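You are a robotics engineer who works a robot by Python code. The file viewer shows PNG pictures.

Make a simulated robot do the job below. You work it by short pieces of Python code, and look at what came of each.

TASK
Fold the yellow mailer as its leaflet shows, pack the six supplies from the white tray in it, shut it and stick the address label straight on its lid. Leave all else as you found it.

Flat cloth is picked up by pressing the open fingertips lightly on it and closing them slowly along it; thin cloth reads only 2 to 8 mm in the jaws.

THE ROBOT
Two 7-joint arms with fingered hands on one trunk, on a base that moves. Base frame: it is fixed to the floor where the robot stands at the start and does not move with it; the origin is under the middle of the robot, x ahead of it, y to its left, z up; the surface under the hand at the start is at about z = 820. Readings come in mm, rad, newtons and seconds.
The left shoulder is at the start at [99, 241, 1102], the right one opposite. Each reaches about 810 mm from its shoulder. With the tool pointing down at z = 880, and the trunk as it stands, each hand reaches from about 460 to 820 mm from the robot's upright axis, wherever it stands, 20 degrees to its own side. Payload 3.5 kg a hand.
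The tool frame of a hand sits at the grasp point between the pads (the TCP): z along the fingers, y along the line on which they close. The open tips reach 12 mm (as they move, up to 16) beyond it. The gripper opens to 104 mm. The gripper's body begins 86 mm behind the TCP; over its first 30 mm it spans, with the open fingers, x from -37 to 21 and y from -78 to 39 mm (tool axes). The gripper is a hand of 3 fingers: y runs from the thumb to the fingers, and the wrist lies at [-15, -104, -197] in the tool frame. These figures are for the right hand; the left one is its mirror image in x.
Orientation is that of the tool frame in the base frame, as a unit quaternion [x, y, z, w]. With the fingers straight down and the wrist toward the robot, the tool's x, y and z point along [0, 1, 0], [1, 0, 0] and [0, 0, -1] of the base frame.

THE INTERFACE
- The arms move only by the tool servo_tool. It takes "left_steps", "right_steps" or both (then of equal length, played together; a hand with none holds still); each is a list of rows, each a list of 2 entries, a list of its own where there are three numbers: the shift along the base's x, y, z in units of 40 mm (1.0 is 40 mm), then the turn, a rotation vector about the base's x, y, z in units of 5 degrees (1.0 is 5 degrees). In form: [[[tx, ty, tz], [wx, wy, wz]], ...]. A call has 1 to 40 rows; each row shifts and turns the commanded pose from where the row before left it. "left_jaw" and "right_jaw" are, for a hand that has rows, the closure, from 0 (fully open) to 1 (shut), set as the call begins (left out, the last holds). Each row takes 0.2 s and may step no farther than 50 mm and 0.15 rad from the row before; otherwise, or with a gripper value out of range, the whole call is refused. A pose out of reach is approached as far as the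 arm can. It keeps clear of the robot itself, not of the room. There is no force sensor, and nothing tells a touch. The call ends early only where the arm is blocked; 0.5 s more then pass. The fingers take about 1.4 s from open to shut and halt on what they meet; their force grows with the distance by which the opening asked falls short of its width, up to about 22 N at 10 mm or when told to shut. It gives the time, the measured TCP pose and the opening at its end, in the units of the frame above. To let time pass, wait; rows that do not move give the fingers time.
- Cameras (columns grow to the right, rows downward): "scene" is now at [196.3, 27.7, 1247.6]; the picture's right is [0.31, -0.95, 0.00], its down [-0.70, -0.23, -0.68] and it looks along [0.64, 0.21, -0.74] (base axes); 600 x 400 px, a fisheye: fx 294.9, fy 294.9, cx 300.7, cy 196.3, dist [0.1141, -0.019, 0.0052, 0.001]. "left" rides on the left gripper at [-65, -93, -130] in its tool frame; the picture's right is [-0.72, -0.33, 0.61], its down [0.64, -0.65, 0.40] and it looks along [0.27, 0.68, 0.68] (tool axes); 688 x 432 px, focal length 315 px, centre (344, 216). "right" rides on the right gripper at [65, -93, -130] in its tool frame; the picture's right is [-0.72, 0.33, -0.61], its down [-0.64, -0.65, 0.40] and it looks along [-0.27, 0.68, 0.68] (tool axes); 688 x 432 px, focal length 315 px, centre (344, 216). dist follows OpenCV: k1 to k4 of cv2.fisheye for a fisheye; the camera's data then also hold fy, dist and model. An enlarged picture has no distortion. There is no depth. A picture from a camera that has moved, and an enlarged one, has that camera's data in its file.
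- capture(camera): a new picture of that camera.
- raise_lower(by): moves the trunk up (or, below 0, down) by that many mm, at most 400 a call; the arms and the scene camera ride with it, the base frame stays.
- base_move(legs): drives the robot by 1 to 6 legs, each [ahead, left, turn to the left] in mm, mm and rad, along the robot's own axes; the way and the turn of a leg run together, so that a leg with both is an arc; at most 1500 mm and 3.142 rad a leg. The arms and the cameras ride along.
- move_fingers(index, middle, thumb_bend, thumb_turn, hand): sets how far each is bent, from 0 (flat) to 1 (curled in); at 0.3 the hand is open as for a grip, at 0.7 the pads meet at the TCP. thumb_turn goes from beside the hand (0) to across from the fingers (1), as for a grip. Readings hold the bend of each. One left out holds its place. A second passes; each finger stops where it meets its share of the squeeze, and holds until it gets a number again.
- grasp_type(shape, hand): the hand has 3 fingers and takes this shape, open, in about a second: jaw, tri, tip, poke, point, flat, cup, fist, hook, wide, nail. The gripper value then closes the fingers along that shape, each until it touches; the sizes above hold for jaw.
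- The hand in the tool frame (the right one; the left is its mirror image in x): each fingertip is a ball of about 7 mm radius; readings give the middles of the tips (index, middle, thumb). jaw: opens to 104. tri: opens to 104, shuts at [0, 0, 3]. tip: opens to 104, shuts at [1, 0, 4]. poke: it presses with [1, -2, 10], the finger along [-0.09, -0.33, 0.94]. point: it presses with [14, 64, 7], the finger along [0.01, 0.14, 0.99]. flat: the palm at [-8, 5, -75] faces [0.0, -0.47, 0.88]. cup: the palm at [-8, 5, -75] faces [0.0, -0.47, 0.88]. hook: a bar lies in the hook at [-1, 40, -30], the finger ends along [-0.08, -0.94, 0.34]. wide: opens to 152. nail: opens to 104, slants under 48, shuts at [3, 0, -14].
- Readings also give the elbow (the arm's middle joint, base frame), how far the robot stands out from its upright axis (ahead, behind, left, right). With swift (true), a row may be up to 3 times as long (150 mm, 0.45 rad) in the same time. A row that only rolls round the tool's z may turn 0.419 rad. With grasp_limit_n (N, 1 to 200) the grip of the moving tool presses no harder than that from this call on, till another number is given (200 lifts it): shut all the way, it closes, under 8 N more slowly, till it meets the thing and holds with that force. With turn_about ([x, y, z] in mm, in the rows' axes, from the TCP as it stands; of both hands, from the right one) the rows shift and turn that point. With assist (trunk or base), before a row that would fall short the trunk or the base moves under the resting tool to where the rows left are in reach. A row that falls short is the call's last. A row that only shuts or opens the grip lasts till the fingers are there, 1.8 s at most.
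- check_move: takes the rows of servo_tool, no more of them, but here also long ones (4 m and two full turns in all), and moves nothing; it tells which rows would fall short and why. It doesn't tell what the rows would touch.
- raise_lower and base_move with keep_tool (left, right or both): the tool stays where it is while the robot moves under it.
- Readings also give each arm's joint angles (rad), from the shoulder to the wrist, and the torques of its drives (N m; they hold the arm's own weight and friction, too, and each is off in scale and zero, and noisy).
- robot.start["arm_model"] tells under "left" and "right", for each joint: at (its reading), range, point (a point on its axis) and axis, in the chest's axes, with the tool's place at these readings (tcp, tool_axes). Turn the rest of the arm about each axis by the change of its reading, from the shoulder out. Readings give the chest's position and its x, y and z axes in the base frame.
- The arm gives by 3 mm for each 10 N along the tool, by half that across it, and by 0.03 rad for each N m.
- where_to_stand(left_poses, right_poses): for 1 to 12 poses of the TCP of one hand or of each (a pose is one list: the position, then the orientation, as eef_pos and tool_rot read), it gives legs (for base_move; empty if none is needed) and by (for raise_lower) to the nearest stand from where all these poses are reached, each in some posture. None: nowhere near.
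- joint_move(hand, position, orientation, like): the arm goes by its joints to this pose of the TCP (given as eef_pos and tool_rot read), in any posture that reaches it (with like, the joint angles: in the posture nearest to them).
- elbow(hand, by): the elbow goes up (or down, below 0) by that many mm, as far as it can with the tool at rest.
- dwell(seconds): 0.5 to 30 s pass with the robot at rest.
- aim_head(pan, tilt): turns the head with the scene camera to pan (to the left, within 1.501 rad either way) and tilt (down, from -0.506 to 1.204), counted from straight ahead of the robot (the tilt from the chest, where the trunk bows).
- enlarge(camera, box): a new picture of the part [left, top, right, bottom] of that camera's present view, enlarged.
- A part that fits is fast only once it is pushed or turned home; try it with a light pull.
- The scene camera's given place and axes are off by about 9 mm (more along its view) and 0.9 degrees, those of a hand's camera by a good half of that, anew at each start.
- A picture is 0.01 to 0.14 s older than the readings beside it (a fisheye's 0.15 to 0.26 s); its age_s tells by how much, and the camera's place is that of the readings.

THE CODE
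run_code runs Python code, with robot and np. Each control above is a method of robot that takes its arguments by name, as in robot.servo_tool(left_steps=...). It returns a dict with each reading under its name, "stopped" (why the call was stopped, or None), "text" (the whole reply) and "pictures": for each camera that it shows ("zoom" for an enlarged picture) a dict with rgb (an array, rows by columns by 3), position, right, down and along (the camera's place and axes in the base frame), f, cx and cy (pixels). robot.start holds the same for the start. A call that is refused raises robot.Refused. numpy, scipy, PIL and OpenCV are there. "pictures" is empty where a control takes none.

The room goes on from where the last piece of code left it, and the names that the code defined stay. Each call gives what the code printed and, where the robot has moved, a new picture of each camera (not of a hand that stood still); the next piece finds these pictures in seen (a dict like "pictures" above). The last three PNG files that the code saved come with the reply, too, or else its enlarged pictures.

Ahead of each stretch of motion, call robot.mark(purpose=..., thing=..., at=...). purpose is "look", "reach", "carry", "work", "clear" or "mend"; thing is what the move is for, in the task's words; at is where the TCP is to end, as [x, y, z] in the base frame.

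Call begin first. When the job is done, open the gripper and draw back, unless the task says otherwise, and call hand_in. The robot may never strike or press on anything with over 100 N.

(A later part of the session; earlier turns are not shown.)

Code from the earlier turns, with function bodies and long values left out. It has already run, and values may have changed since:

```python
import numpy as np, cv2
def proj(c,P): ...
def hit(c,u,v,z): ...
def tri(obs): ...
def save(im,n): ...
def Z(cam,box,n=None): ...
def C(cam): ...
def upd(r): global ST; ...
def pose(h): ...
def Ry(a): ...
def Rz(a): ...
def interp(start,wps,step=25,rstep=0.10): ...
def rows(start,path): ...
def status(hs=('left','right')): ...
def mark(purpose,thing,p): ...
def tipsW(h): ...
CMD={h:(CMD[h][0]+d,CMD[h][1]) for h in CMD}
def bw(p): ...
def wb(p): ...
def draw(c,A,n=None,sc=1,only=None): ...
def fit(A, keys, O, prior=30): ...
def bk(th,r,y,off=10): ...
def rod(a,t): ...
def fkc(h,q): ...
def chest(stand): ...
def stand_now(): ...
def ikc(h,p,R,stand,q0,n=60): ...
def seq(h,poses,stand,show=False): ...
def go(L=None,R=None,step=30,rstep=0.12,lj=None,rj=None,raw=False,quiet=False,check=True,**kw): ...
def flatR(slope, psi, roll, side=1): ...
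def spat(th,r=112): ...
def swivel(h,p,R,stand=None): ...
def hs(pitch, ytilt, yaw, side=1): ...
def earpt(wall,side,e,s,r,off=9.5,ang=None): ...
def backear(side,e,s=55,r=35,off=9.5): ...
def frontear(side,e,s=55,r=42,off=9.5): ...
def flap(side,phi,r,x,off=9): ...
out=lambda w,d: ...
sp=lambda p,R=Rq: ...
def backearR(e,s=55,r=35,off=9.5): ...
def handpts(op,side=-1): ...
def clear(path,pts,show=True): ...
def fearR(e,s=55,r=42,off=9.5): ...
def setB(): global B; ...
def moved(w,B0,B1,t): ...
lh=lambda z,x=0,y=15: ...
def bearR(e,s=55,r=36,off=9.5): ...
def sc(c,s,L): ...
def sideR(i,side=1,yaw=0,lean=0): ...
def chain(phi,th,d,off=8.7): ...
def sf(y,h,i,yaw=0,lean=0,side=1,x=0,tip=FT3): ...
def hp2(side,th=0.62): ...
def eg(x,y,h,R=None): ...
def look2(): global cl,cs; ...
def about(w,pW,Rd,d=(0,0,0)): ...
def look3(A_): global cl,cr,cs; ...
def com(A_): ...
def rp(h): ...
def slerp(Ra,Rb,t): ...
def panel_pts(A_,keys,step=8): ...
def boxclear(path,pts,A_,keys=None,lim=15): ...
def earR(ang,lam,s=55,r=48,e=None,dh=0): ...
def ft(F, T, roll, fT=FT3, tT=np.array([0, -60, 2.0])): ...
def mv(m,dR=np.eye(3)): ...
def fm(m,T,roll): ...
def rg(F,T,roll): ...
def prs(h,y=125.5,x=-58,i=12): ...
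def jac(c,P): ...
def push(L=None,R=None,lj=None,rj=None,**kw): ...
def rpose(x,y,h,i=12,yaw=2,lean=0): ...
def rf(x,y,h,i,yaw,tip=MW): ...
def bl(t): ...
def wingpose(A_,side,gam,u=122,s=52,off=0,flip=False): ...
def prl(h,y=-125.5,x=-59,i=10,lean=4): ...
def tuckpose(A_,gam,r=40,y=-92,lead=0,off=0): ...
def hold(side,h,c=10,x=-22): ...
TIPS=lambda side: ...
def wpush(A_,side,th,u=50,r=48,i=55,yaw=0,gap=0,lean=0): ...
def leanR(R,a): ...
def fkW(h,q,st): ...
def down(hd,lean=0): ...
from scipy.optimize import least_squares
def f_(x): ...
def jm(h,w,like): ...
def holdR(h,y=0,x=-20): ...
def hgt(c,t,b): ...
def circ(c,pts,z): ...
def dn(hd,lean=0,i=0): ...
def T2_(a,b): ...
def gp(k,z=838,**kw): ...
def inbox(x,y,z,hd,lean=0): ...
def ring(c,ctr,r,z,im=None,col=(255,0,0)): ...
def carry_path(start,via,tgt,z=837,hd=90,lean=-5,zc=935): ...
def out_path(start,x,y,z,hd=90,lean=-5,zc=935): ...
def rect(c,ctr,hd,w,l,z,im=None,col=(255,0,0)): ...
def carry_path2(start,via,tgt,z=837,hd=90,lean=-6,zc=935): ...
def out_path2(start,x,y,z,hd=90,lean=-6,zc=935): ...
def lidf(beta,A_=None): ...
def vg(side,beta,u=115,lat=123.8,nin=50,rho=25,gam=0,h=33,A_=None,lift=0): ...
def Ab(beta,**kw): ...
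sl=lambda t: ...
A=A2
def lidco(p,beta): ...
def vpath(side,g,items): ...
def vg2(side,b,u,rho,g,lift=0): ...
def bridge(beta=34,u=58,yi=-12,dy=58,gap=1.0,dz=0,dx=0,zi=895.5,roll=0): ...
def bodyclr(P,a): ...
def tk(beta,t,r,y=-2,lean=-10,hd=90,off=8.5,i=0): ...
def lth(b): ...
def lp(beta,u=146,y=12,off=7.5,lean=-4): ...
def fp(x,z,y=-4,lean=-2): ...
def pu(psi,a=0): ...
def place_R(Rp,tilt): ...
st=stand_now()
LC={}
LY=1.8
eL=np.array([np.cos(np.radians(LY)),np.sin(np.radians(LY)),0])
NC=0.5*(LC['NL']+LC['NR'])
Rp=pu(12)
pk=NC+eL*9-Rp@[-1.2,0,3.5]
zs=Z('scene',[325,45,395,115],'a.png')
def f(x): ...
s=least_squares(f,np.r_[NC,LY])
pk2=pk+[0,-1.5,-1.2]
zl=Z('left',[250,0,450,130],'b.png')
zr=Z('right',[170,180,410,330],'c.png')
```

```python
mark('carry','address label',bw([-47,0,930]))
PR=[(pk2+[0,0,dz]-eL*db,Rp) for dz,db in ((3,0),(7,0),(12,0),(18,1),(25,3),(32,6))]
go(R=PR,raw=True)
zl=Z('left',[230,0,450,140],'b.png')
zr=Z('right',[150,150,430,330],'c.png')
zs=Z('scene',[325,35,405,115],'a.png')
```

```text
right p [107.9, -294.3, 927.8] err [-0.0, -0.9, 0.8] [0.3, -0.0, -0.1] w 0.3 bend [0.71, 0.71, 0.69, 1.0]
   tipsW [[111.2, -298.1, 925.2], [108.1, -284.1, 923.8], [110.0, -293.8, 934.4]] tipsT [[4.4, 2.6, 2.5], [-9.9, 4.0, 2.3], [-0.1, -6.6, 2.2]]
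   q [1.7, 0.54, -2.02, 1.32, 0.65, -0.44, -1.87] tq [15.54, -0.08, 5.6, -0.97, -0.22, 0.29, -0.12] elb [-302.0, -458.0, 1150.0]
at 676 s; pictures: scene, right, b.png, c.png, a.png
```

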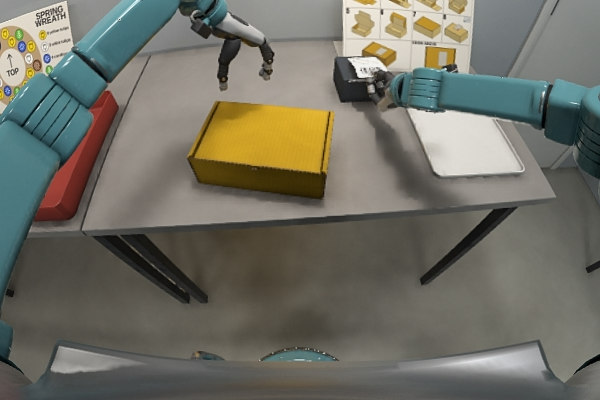

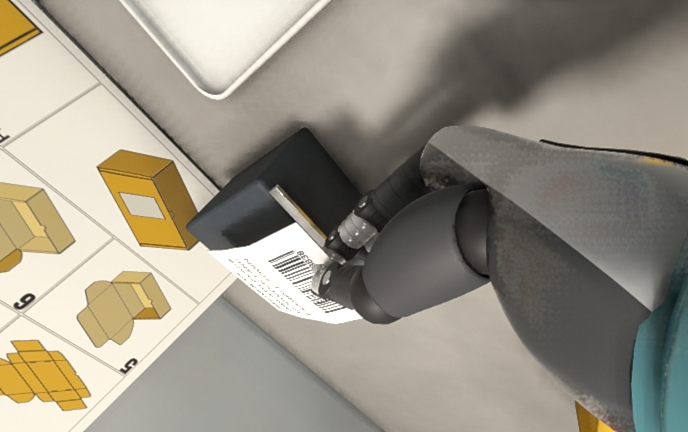

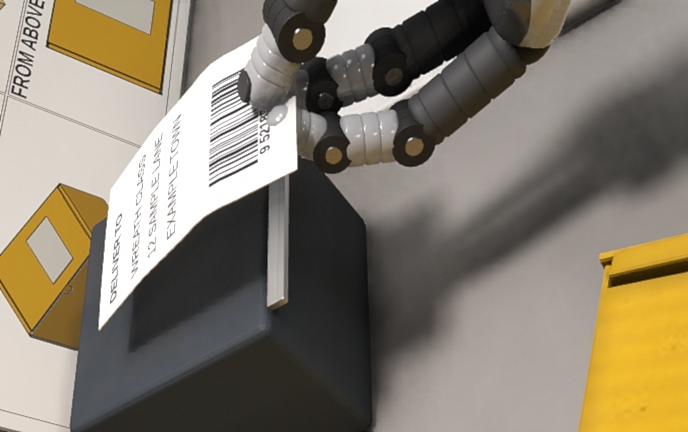

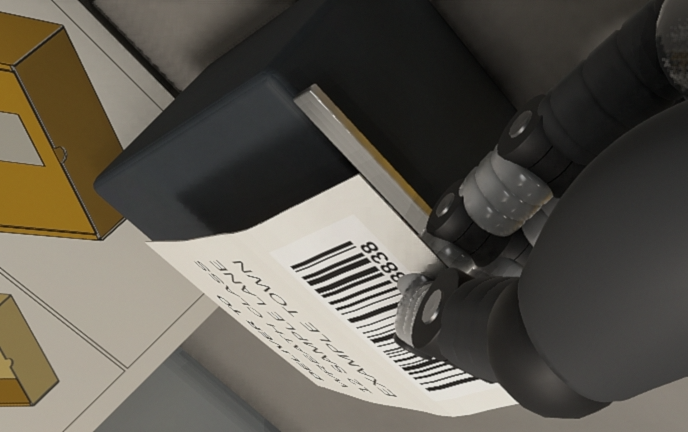

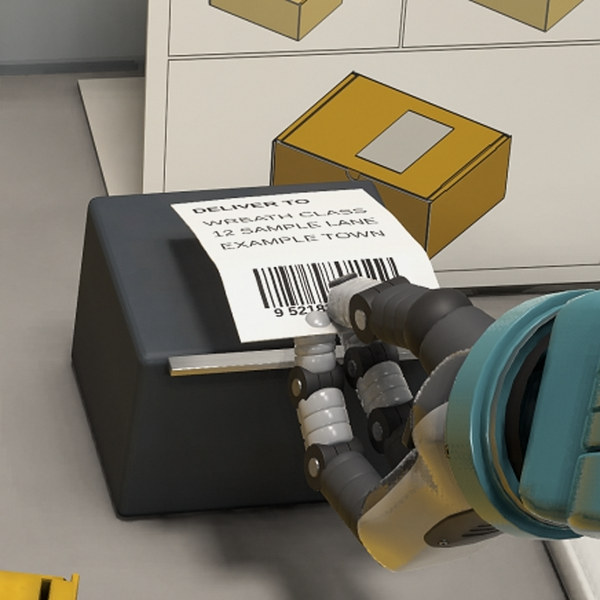

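```python
pR,RR=pose('right')
V={'NL':[(zs,240,342),(zl,297,171)],'J1L':[(zs,217,265),(zl,205,216),(zr,452,416)],'FL':[(zs,171,205),(zl,99,329)],'FR':[(zs,361,189),(zl,110,190),(zr,146,242)],'J1R':[(zl,202,69),(zr,261,224)],'J2L':[(zs,192,236),(zl,148,273)]}
LV={}
for k,o in V.items():
    p,e=tri(o);LV[k]=p;print(k,p.round(1),np.round(e,1),(RR.T@(p-pR)).round(1))
c=Z('scene',[175,80,345,215],'a.png')
cl=C('left');save(cl['rgb'],'b.png')
```

```text
NL [ 100.5 -254.   927.3] [0.5 0.5] [-41.    0.6   1.1]
J1L [ 138.9 -253.2  930.5] [2.1 0.6 1.6] [-33.8  -2.5  38.9]
FL [ 212.3 -252.   912.3] [0.1 0.1] [-19.9  15.8 110.9]
FR [ 215.4 -328.4  913.1] [0.6 0.8 1.2] [55.5 14.7 98.3]
J1R [ 142.2 -328.8  929.8] [3.8 3.8] [40.8 -2.2 26.5]
J2L [ 173.  -251.3  923.5] [0.1 0.1] [-28.7   4.6  72.6]
at 676 s; pictures: a.png, b.png
```

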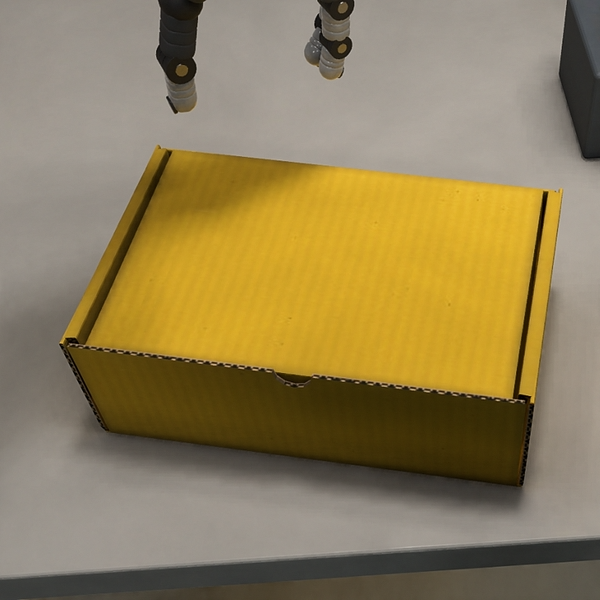

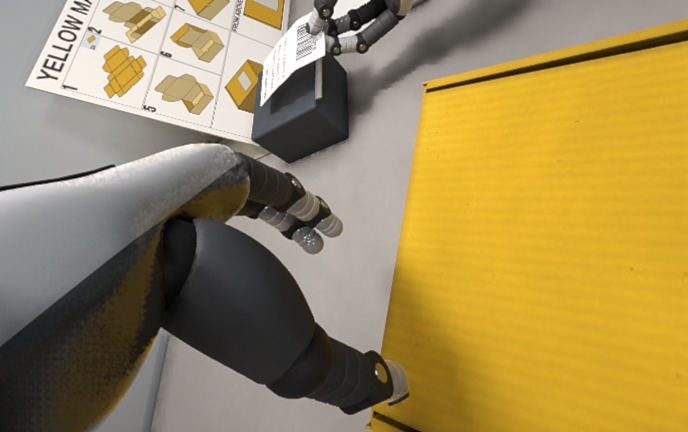

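```python
A.update(lid=89.5,tuck=90,f=90,b=90,wL=89,wR=89)
O=[(c,159,146,'oL',85.5,215),(c,562,189,'oR',85.5,-215),(c,60,344,'oL',-85.5,215),(c,535,403,'oR',-85.5,-215),(c,104,430,'oL',-85.5,131.5),(c,523,487,'oR',-85.5,-131.5),(c,293,386,'f',-157,0),(cl,424,82,'oR',85.5,-215),(cl,368,428,'oL',85.5,215)]
A=fit(A,['bx','by','yaw'],O);setB()
draw(c,A,'a.png',2,only=['lid','f','oL','oR'])
lc=[wb(hit(c,u,v,905)).round(1) for u,v in [(172,151),(543,191),(514,396),(86,343)]];print(lc,np.mean(lc,0))
print([wb(hit(cl,u,v,905.5)).round(1) for u,v in [(428,93),(686,40),(400,250),(378,400),(374,411)]])
```

```text
{'bx': np.float64(-41.4), 'by': np.float64(-36.1), 'yaw': np.float64(-13.8)} res [-0.4, 1.4, -1.8, 1.9, 1.9, 0.6, -3.9, 0.8, 1.4, 2.2, -2.4, 0.5, 1.9, -2.5, -2.7, 2.2, -5.6, -4.1]
[array([ 83.5, 121.8, 905. ]), array([  83.6, -120.8,  905. ]), array([ -81.7, -121.8,  905. ]), array([-82.2, 118.7, 905. ])] [  0.8   -0.52 905.  ]
[array([  77.7, -120.4,  905.5]), array([ -70.4, -118.3,  905.5]), array([ 79.2,  13.9, 905.5]), array([ 77. , 114.1, 905.5]), array([ 78.5, 121.2, 905.5])]
at 676 s; pictures: a.png
```

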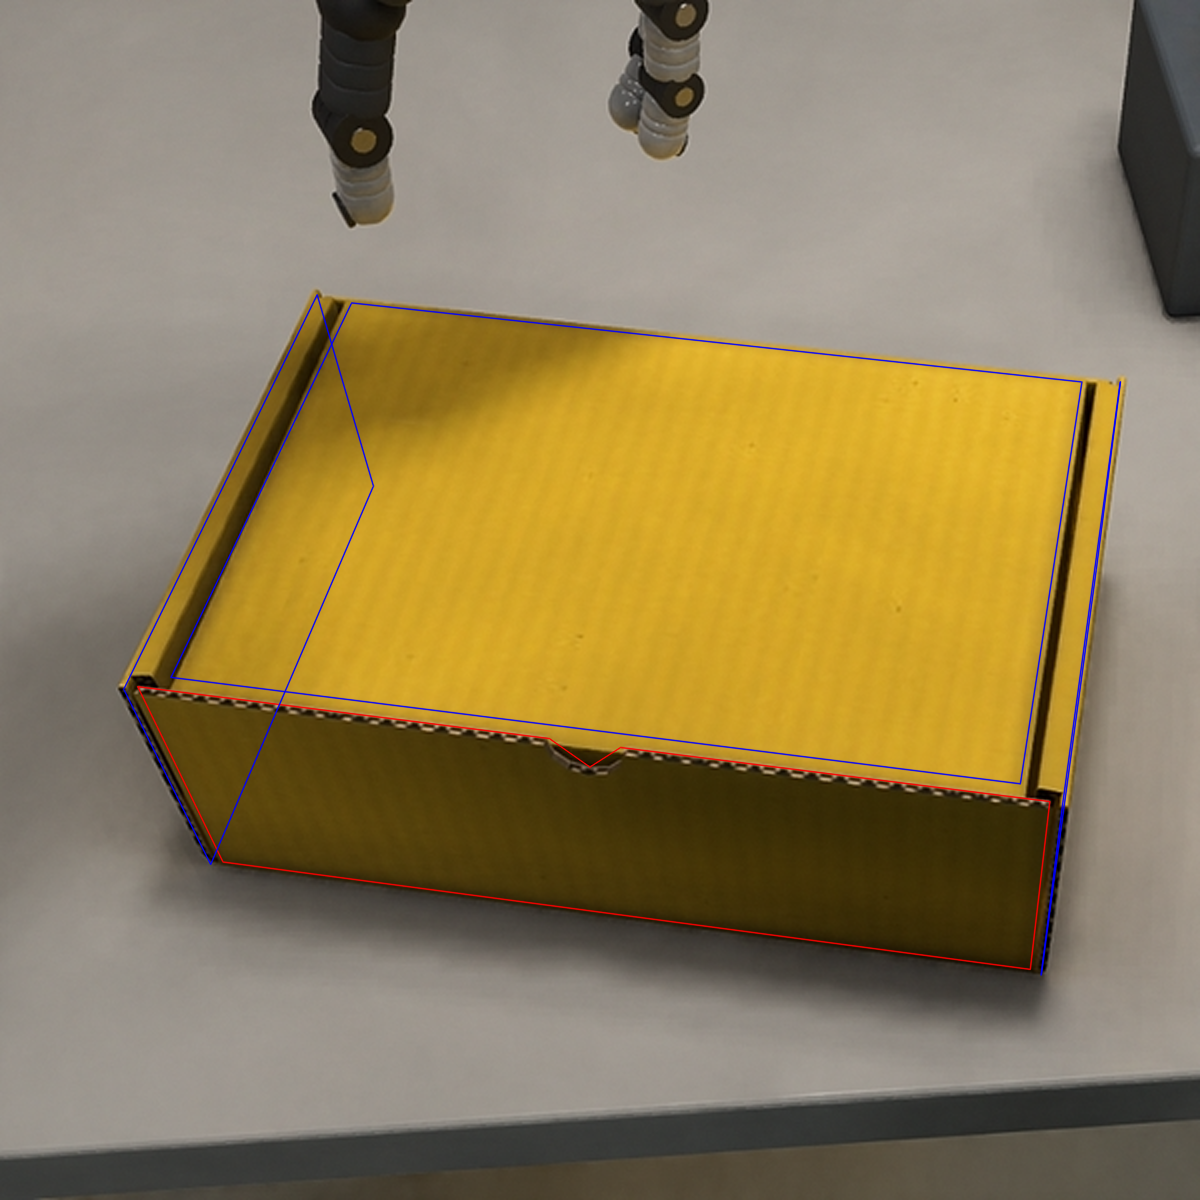

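```python
N0=np.array([101.6,-292.1,927.3]);Nt=RR.T@(N0-pR);Rl=Rz(-1.7)@RR
def labW(N,yaw,tilt):
    R=Rz(yaw)@Ry(tilt)@Rl;return (np.asarray(N,float)-R@Nt,R)
def lab(x,y,z,tilt=16,dyaw=0): return labW(bw([x,y,z]),A['yaw']+dyaw,tilt)
w=[labW([62,-284,952],0,3),labW([-40,-205,968],-6,10),lab(-48,-50,966,15),lab(-47.5,0,959)]
PR=interp(CMD['right'],w,32,0.1)
boxclear(PR,handpts(0,-1),A,lim=40);print(np.round(seq('right',PR,st),2))
PR2=[lab(-50,0,945),lab(-53.5,0,928),lab(-75,0,930),lab(-100,-10,935)]
print(np.round(seq('right',PR+PR2,st),2)[-4:])
print(robot.check_move(right_steps=rows(CMD['right'],PR+PR2))['text'][:300])
LW2=(bw([66,30,968]),dn(-45+A['yaw'],0,0))
PL=[(CMD['left'][0]+(LW2[0]-CMD['left'][0])*t,slerp(CMD['left'][1],LW2[1],t)) for t in np.linspace(0,1,7)[1:]]
mark('carry','address label',lab(-53.5,0,928)[0])
go(L=PL,R=PR,raw=True,lj=1.0)
def labdraw(cam,n=None,sc=1):
    im=draw(cam,A,None,sc,only=['lid','f','oL','oR']);P=np.array([bw([0.5+s*57.4,t*38.1,905]) for s,t in ((1,1),(1,-1),(-1,-1),(-1,1))])
    cv2.polylines(im,[(proj(cam,P)*16*sc).astype(np.int32)],True,(0,200,0),1,cv2.LINE_AA,4);save(im,n)
c=Z('scene',[175,60,345,215]);labdraw(c,'a.png')
cl=C('left');labdraw(cl,'b.png',2);cr=C('right');labdraw(cr,'c.png',2)
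```

```text
14 {'f': (29, 'pipm', 13), 'lid': (27, 'pipm', 13), 'tuck': (27, 'pipm', 13), 'feR': (36, 'mcp', 9), 'oR': (35, 'mcp', 9), 'sR': (33, 'mcp', 9), 'iR': (33, 'mcp', 9), 'wR': (34, 'mcpm', 8)}
[0.82 0.87 0.85 0.76 0.68 0.61 0.55 0.55 0.56 0.58 0.57 0.5  0.42 0.35]
[0.35 0.35 0.33 0.32]
every row is in reach
right fingertips at the last pose, as now bent (base frame): [[437.0, 346.0, 931.0], [442.0, 360.0, 930.0], [440.0, 350.0, 940.0]]
left p [29.5, -21.9, 969.0] err [-0.3, 0.8, 1.0] [0.0, -0.1, -0.1] w 0.1 bend [0.69, 0.71, 0.7, 1.0]
   tipsW [[26.6, -28.1, 963.6], [41.4, -19.9, 965.8], [24.7, -15.4, 965.2]] tipsT [[-5.7, 3.8, 5.4], [11.2, 4.4, 3.2], [-0.7, -8.1, 3.8]]
   q [1.43, 0.36, -1.01, 1.14, 1.3, -1.23, -0.31] tq [10.65, -0.24, 6.91, 3.0, 0.25, 0.55, 0.05] elb [-231.0, 232.0, 1106.0]
right p [-83.0, -28.2, 959.2] err [-0.8, 0.4, 1.4] [-0.0, -0.1, -0.4] w 0.3 bend [0.71, 0.71, 0.7, 1.0]
   tipsW [[-81.6, -32.6, 955.8], [-81.1, -18.2, 955.2], [-79.1, -28.7, 965.0]] tipsT [[4.4, 2.6, 2.5], [-9.9, 4.0, 2.3], [-0.1, -6.6, 2.2]]
   q [1.73, -0.06, -1.78, 1.64, 0.9, -1.44, -1.32] tq [12.45, 0.08, 5.81, -0.03, -0.59, -0.05, -0.05] elb [-260.0, -280.0, 1172.0]
at 680 s; pictures: scene, right, left, a.png, b.png, c.png
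```

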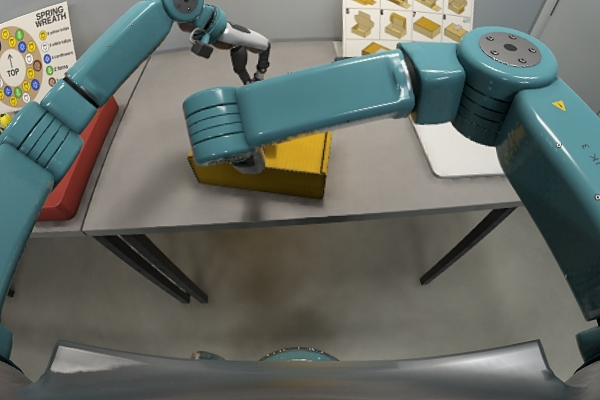

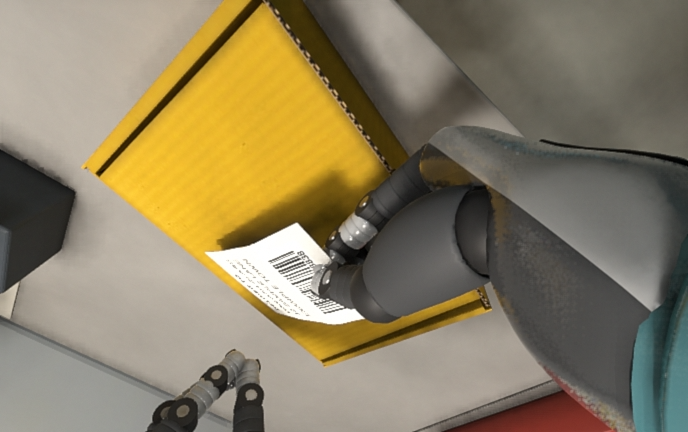

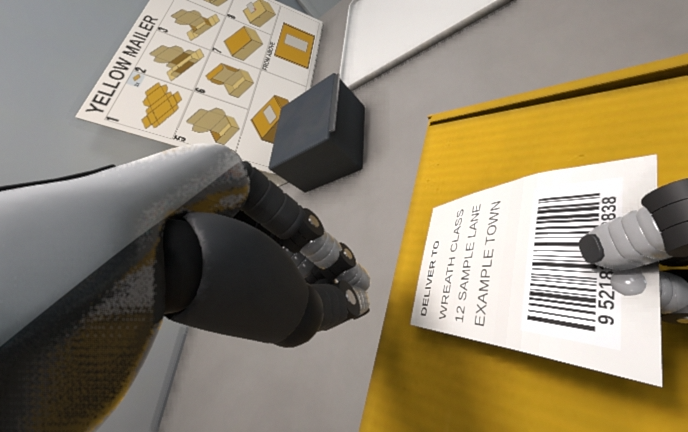

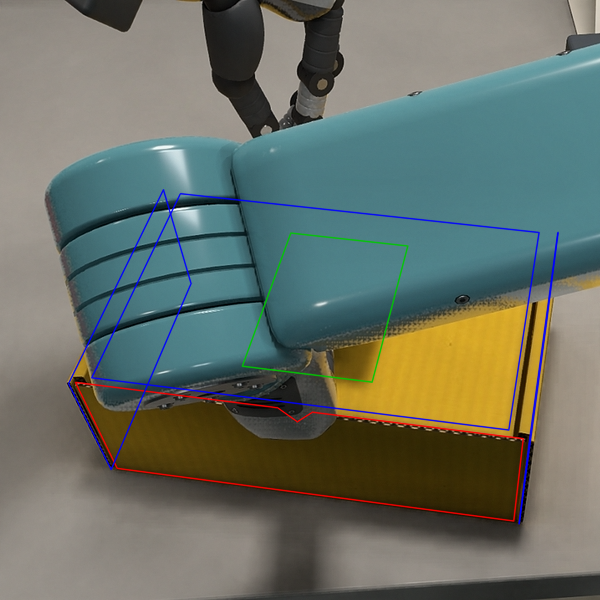

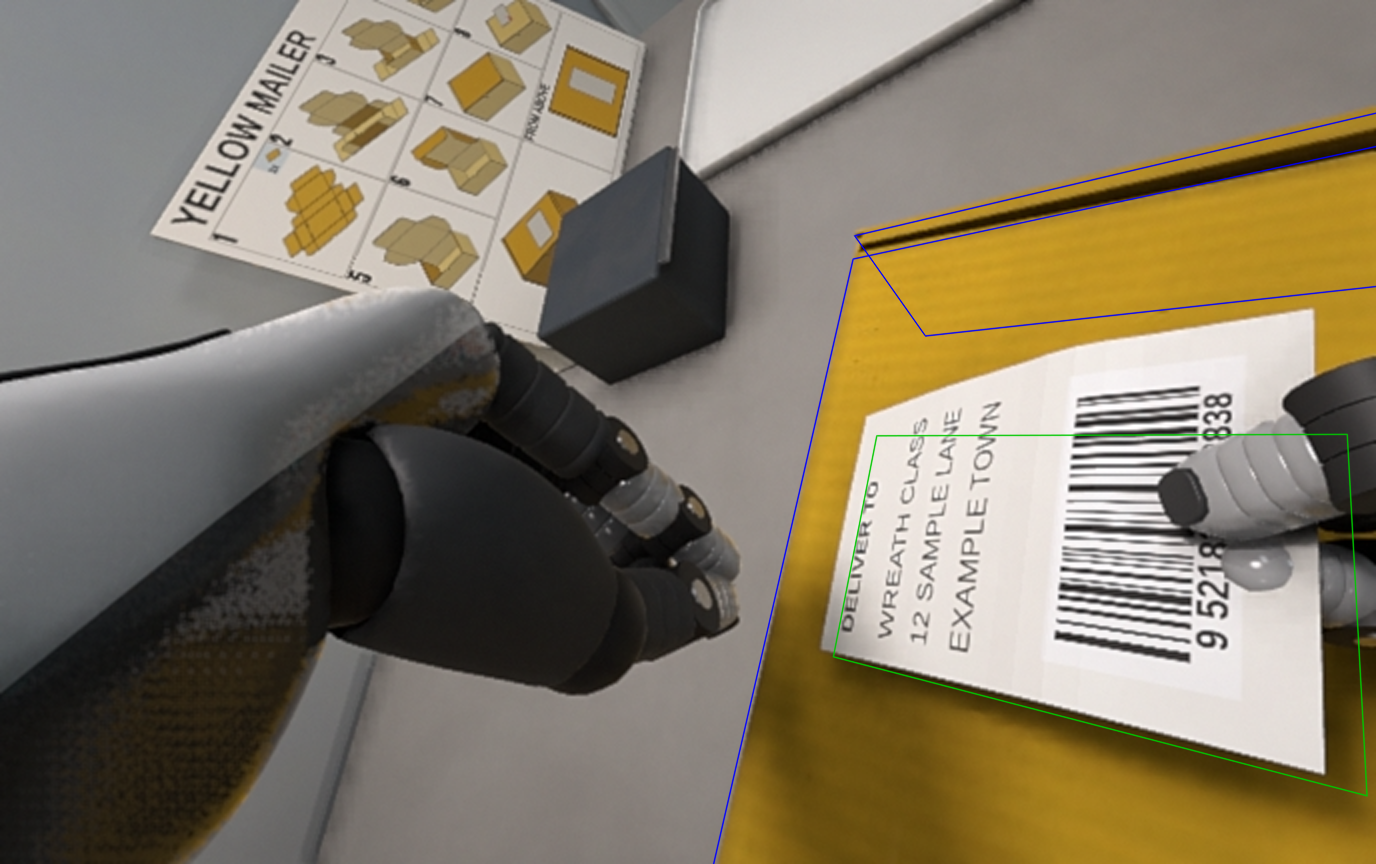

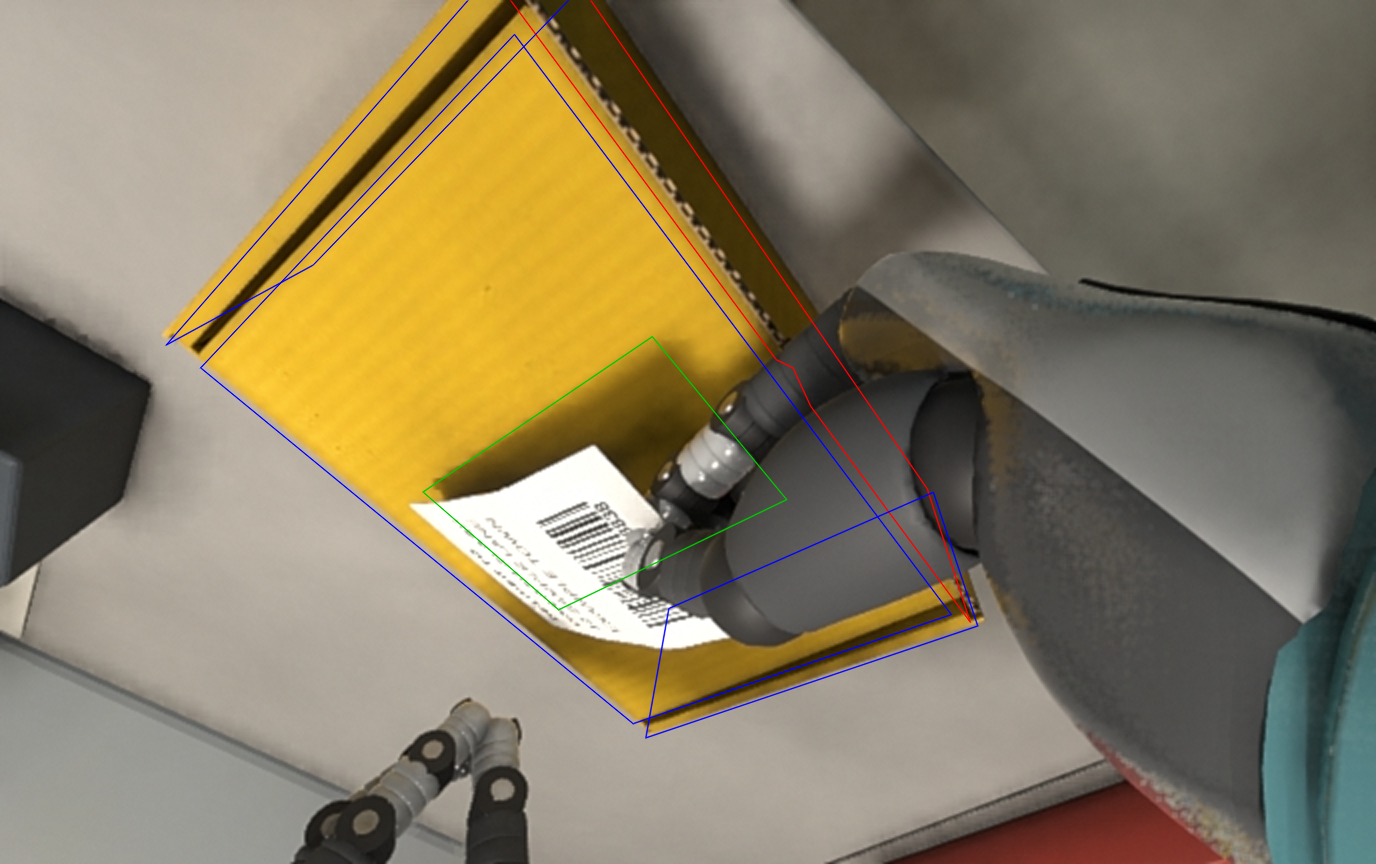

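```python
O=[(cr,163/2,333/2,'oR',85.5,-215,-1.5),(cr,200/2,355/2,'lid',166,-121,-1.5),(cr,648/2,730/2,'oL',85.5,215,-1.5),(cr,984/2,620/2,'oL',-85.5,215,-1.5),(cr,525/2,10/2,'lid',332,-121,-1.5),(cl,857/2,234/2,'oR',85.5,-215,-1.5),(cl,860/2,252/2,'lid',166,-121,-1.5)]
A3=fit(A,['bx','by','yaw','bz'],O)
A_s=dict(A);A.update(bx=A3['bx'],by=A3['by'],yaw=A3['yaw']);setB()
for k,l_,r_ in (('FR',(866,416),(411,505)),('NR',(1313,310),(595,446)),('FL',(821,650),(552,622))):
    p,e=tri([(cl,l_[0]/2,l_[1]/2),(cr,r_[0]/2,r_[1]/2)]);print(k,wb(p).round(1),np.round(e,1))
print('left cam', [wb(hit(cl,u/2,v/2,z)).round(1) for u,v,z in ((866,416,916),(821,650,916),(1313,310,960),(1325,773,960))])
print('edges left cam',[wb(hit(cl,u/2,v/2,905.5)).round(1) for u,v in ((845,310),(720,850),(1000,222),(1370,146))])
print('edges right cam',[wb(hit(cr,u/2,v/2,905.5)).round(1) for u,v in ((250,398),(600,690),(540,15),(775,335),(215,345),(500,38))])
print('model',wb(pose('right')[0]+pose('right')[1]@Nt).round(1))
```

```text
{'bx': np.float64(-44.7), 'by': np.float64(-36.6), 'yaw': np.float64(-14.0), 'bz': np.float64(819.1)} res [2.7, -1.6, -0.9, 0.7, 1.2, 1.0, -0.4, 0.0, -1.6, 0.7, 4.8, -1.2, 0.6, 0.5]
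FR [ 59.5 -38.2 916.1] [1. 1.]
NR [-46.4 -37.1 959.1] [0.4 0.4]
FL [ 61.3  39.  912. ] [0.1 0.1]
left cam [array([ 60.5, -39. , 916. ]), array([ 59.3,  39.2, 916. ]), array([-46.1, -36.8, 960. ]), array([-45.8,  40.2, 960. ])]
edges left cam [array([ 85.2, -91.8, 905.5]), array([ 84.9, 103.9, 905.5]), array([  30.1, -120.2,  905.5]), array([ -60.3, -119.4,  905.5])]
edges right cam [array([  82.1, -100.3,  905.5]), array([ 82.1,  91.1, 905.5]), array([ -84.1, -117.7,  905.5]), array([-85.1, -16.5, 905.5]), array([  73.1, -119.4,  905.5]), array([ -72.8, -120.4,  905.5])]
model [-45.2   1.2 960.4]
at 680 s; pictures: none, as the robot has not moved
```

```python
def lab(x,y,z,tilt=16,dyaw=0.2): return labW(bw([x,y,z]),A['yaw']+dyaw,tilt)
PR=[lab(-47,0,952),lab(-47.7,0,946),lab(-49.5,0,940),lab(-51.3,0,934),lab(-52.5,0,929.5),lab(-53,0,927)]
RL=dn(-45+A['yaw'])
def lf(x,y,z): return (bw([x,y,z]),RL)
PL=[lf(64,25,964),lf(60,19,958),lf(55,13,951),lf(50,7,943),lf(46,3,935),lf(43,1,929)]
boxclear(PR[-1:],handpts(0,-1),A,lim=40)
go(L=PL,R=PR,raw=True)
cl=C('left');labdraw(cl,'b.png',2);cr=C('right');labdraw(cr,'c.png',2)
```

```text
1 {'f': (-1, 'pipm', 0), 'lid': (-3, 'pipm', 0), 'tuck': (-3, 'pipm', 0)}
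left p [-1.4, -45.6, 932.5] err [1.3, 0.4, 3.5] [0.0, -0.1, 0.1] w 0.1 bend [0.71, 0.72, 0.73, 1.0]
   tipsW [[-4.7, -51.4, 927.4], [7.6, -41.0, 929.2], [-0.2, -42.6, 932.0]] tipsT [[-5.8, 3.2, 5.1], [10.1, 0.7, 3.3], [2.6, -2.0, 0.5]]
   q [1.33, 0.38, -1.05, 1.31, 1.22, -1.17, -0.18] tq [9.66, -0.21, 7.53, 3.21, 0.19, 0.5, 0.11] elb [-239.0, 243.0, 1074.0]
right p [-91.7, -26.9, 930.3] err [-0.9, 0.7, 4.5] [0.2, -0.1, -0.0] w 0.3 bend [0.71, 0.72, 0.69, 1.0]
   tipsW [[-89.6, -32.4, 927.6], [-89.5, -17.3, 928.0], [-87.7, -28.3, 936.4]] tipsT [[5.5, 1.6, 3.0], [-9.5, 2.3, 2.2], [0.8, -7.0, 2.3]]
   q [1.53, -0.04, -1.68, 1.64, 0.72, -1.54, -1.39] tq [8.25, -0.69, 3.29, 0.86, 0.85, 0.55, -0.03] elb [-265.0, -288.0, 1113.0]
at 681 s; pictures: scene, right, left, b.png, c.png
```

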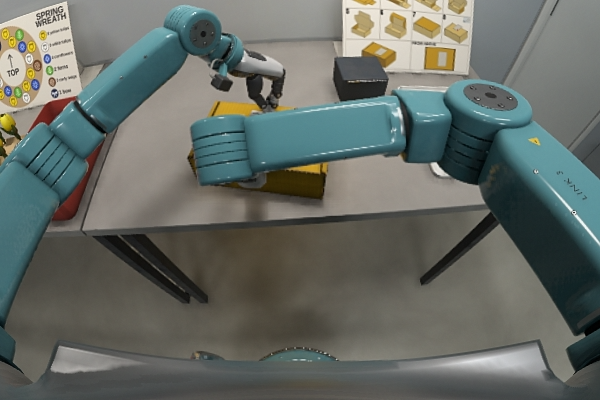

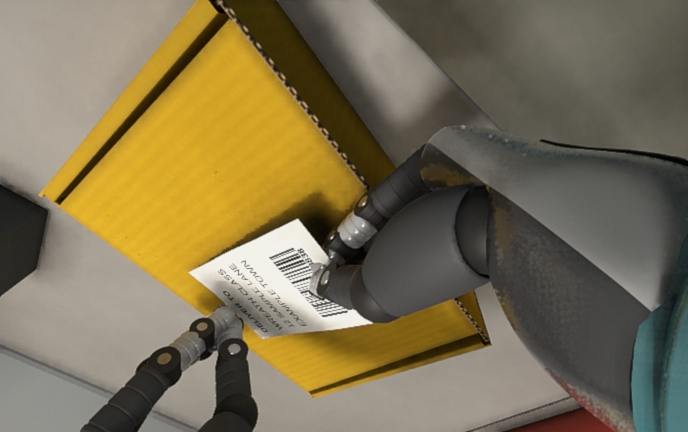

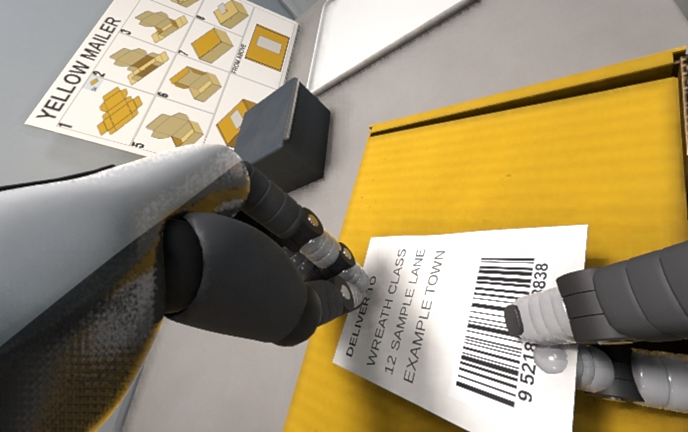

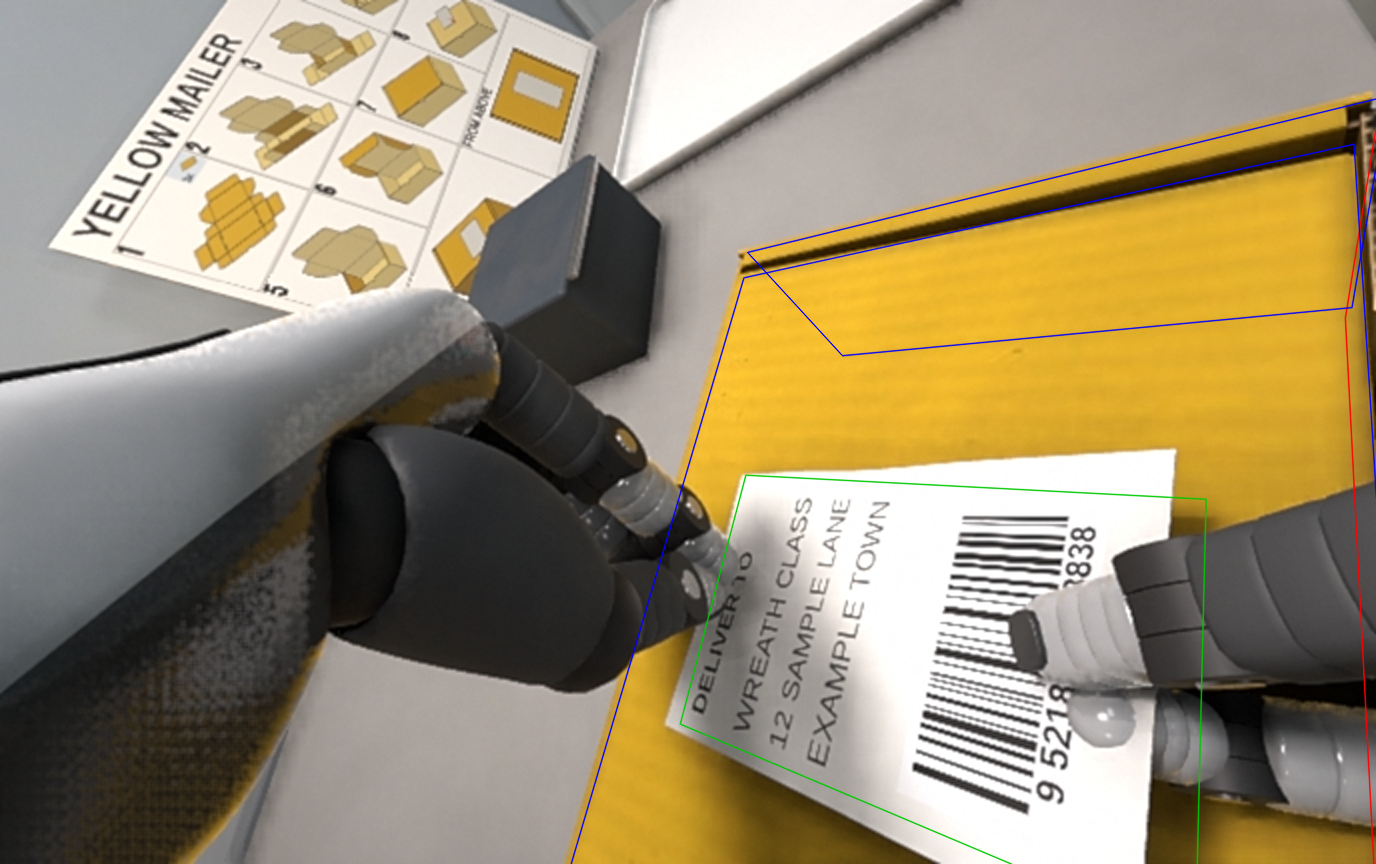

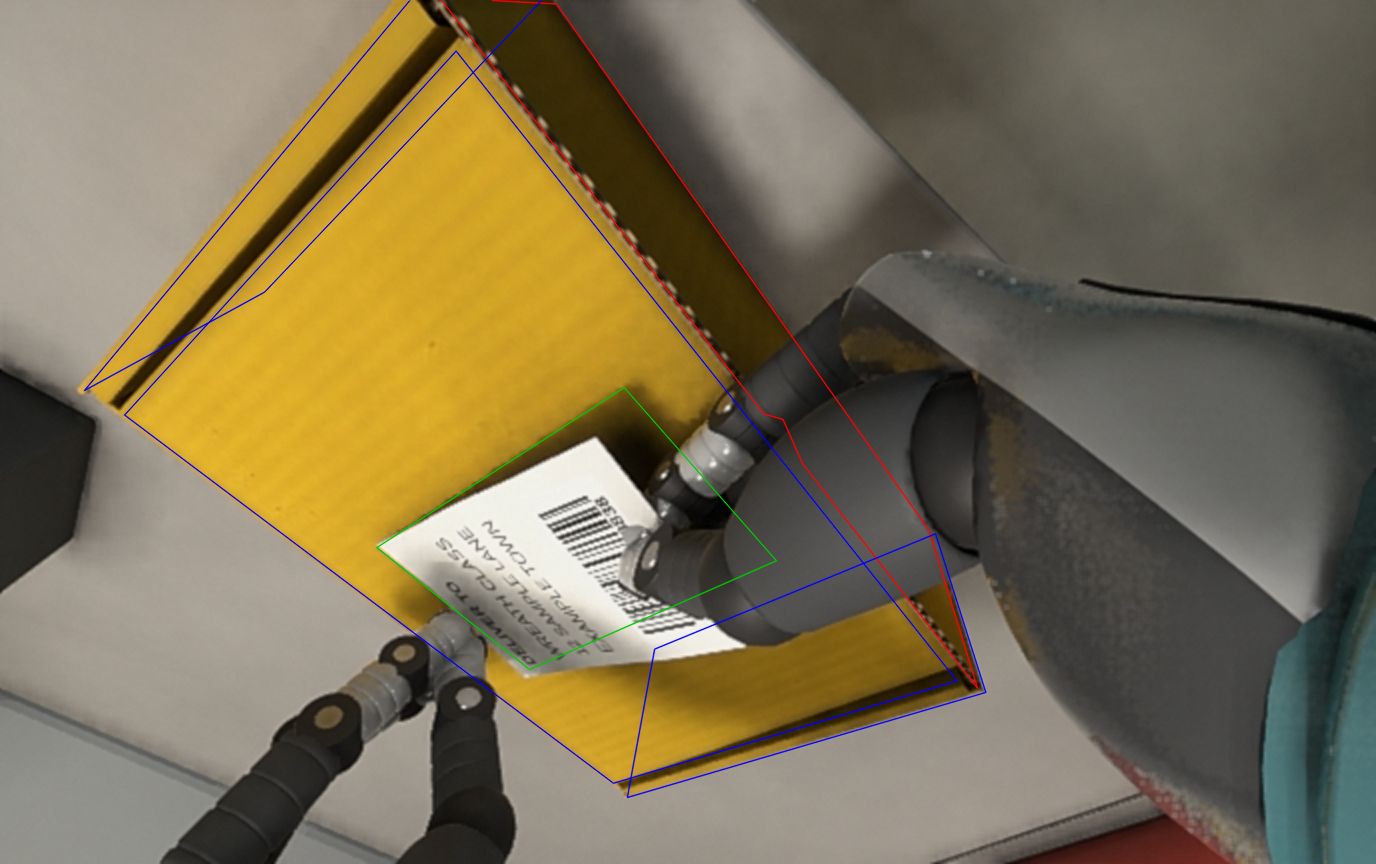

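```python
zr=Z('right',[140,210,400,373]);labdraw(zr,'c.png')
zl=Z('left',[280,200,620,413]);labdraw(zl,'b.png')
print([wb(np.array(t)).round(1) for t in tipsW('left')])
```

```text
[array([ 42.4,  -4.7, 927.4]), array([ 51.8,   8.3, 929.2]), array([ 44.6,   4.9, 932. ])]
at 681 s; pictures: c.png, b.png
```

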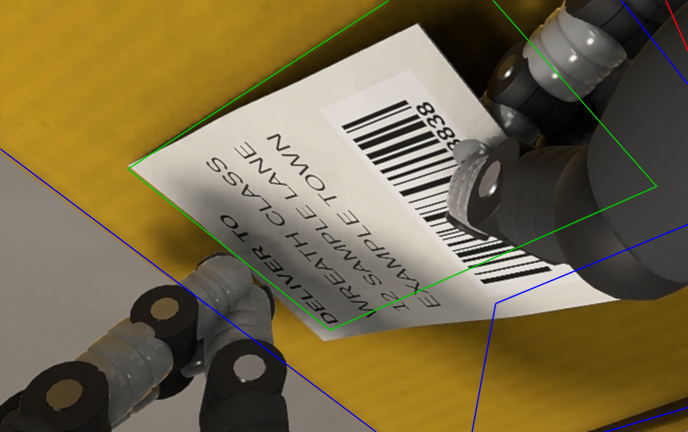

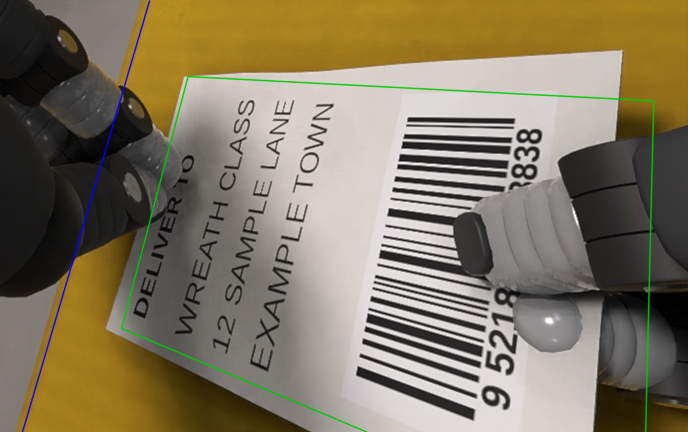

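```python
for k,l_,r_ in (('FR',(185,76),(129,165)),('FL',(107,328),(325,341)),('NR',(623,50),(418,23))):
    p,e=tri([(zl,*l_),(zr,*r_)]);print(k,wb(p).round(1),np.round(e,1))
print([wb(hit(zl,u,v,905.5)).round(1) for u,v in ((141,2),(16,428))],[wb(hit(zr,u,v,905.5)).round(1) for u,v in ((0,152),(372,430))])
```

```text
FR [ 59.6 -38.3 903.3] [0.6 0.6]
FL [ 60.6  39.4 907.3] [0.3 0.3]
NR [-54.1 -38.8 928.3] [0.2 0.2]
[array([ 87. , -65.4, 905.5]), array([ 86.1,  74.3, 905.5])] [array([ 83.6, -61.2, 905.5]), array([ 83. ,  83.3, 905.5])]
at 681 s; pictures: none, as the robot has not moved
```

```python
mark('work','address label',lf(39,0,915)[0])
push(L=[lf(40,0,z) for z in (924,920,917,914.5,912.5,911.5)],R=[lab(-52.7,0,928.5)]+[lab(-52.3,0,930)]*5)
print([wb(np.array(t)).round(1) for t in tipsW('left')])
zr=Z('right',[140,210,400,373]);labdraw(zr,'c.png')
zl=Z('left',[280,200,620,413]);labdraw(zl,'b.png')
```

```text
left p [-6.5, -45.2, 915.9] err [-0.5, 1.0, 4.4] [-0.2, -0.1, 0.2] w 0.1 bend [0.71, 0.72, 0.73, 1.0]
   tipsW [[-10.6, -49.8, 912.0], [2.6, -40.6, 912.6], [-5.3, -42.2, 915.4]] tipsT [[-5.9, 1.7, 3.9], [10.1, 0.7, 3.3], [2.6, -2.0, 0.5]]
   q [1.3, 0.39, -1.06, 1.31, 1.2, -1.14, -0.18] tq [8.31, -0.13, 4.77, 1.66, -0.05, 0.27, -0.05] elb [-245.0, 244.0, 1067.0]
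right p [-91.4, -27.2, 931.9] err [-1.2, 0.5, 3.1] [0.1, 0.0, 0.0] w 0.3 bend [0.71, 0.71, 0.69, 1.0]
   tipsW [[-89.3, -32.7, 929.3], [-89.2, -16.7, 928.7], [-87.4, -28.6, 938.0]] tipsT [[5.5, 1.6, 3.0], [-10.4, 3.2, 2.4], [0.8, -7.0, 2.3]]
   q [1.47, -0.04, -1.62, 1.64, 0.66, -1.58, -1.44] tq [9.76, -1.65, 4.17, 1.19, 0.23, 0.35, -0.01] elb [-271.0, -287.0, 1097.0]
[array([ 36.3,  -4.5, 912. ]), array([ 46.9,   7.5, 912.6]), array([ 39.6,   4.1, 915.4])]
at 683 s; pictures: scene, left, c.png, b.png
```

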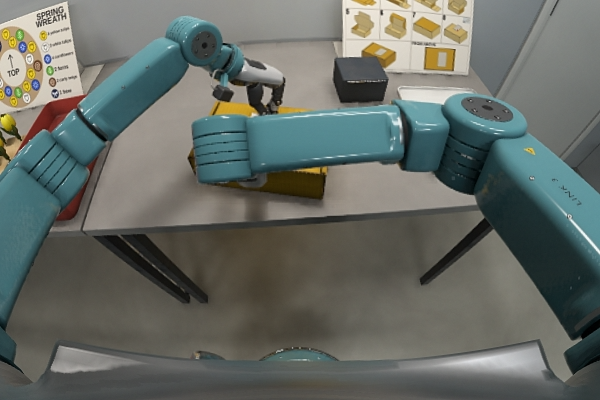

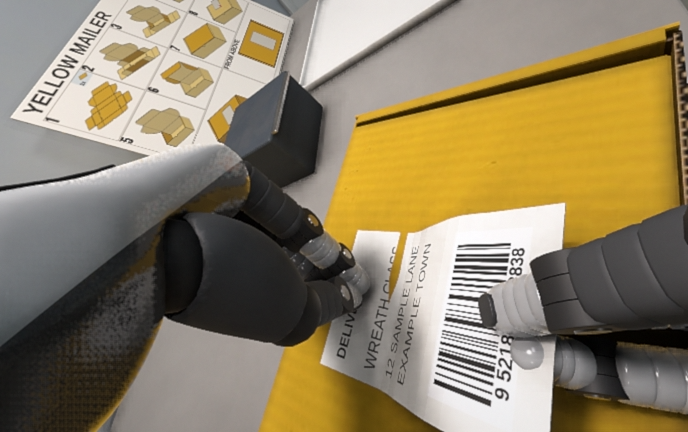

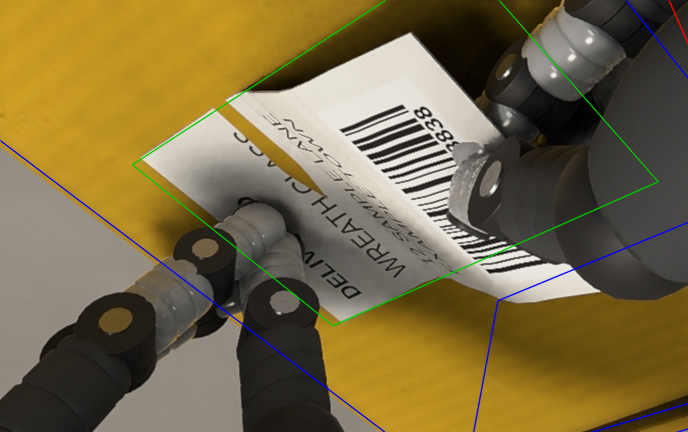

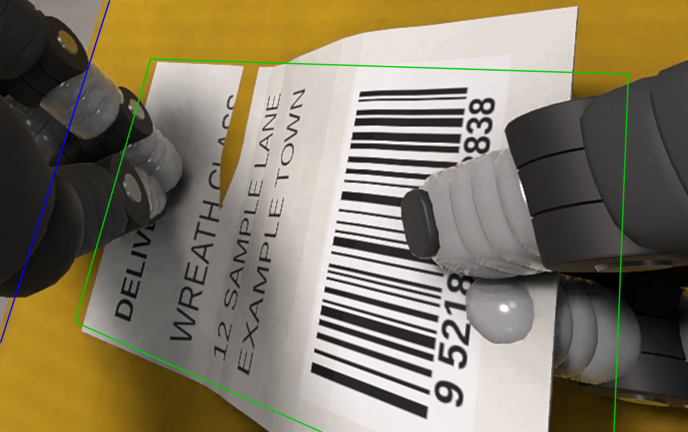

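```python
mark('clear','address label',lab(-100,-25,945)[0])
r=upd(robot.move_fingers(thumb_bend=0.56,hand='right'));status(('right',))
PR=[lab(-56,0,932),lab(-62,0,932.5),lab(-69,0,933),lab(-77,0,934),lab(-88,-5,938)]
go(R=PR,raw=True)
cl=C('left');labdraw(cl,'b.png',2);cr=C('right');labdraw(cr,'c.png',2)
```

```text
right p [-91.4, -26.0, 931.1] err [-1.2, 1.7, 2.3] [0.0, -0.0, -0.0] w 12.8 bend [0.71, 0.72, 0.58, 1.0]
   tipsW [[-89.9, -32.3, 926.9], [-89.9, -15.6, 929.3], [-83.7, -26.8, 953.6]] tipsT [[6.4, 3.2, 2.9], [-10.4, 2.1, 1.3], [-1.0, -23.7, 1.4]]
   q [1.47, -0.04, -1.62, 1.64, 0.66, -1.58, -1.44] tq [10.94, -1.72, 4.83, 1.0, -0.16, 0.15, 0.01] elb [-270.0, -285.0, 1098.0]
right p [-125.2, -23.0, 938.2] err [0.8, 0.9, 1.4] [-0.1, -0.2, -0.2] w 11.9 bend [0.71, 0.71, 0.58, 1.0]
   tipsW [[-123.3, -29.2, 935.1], [-121.9, -13.2, 935.5], [-117.6, -23.7, 960.7]] tipsT [[6.2, 2.1, 3.0], [-9.8, 2.4, 3.3], [-1.0, -23.7, 1.4]]
   q [1.47, -0.05, -1.62, 1.76, 0.66, -1.68, -1.36] tq [12.25, -0.85, 6.14, 1.07, -0.43, 0.01, -0.1] elb [-269.0, -283.0, 1097.0]
at 686 s; pictures: scene, right, b.png, c.png
```

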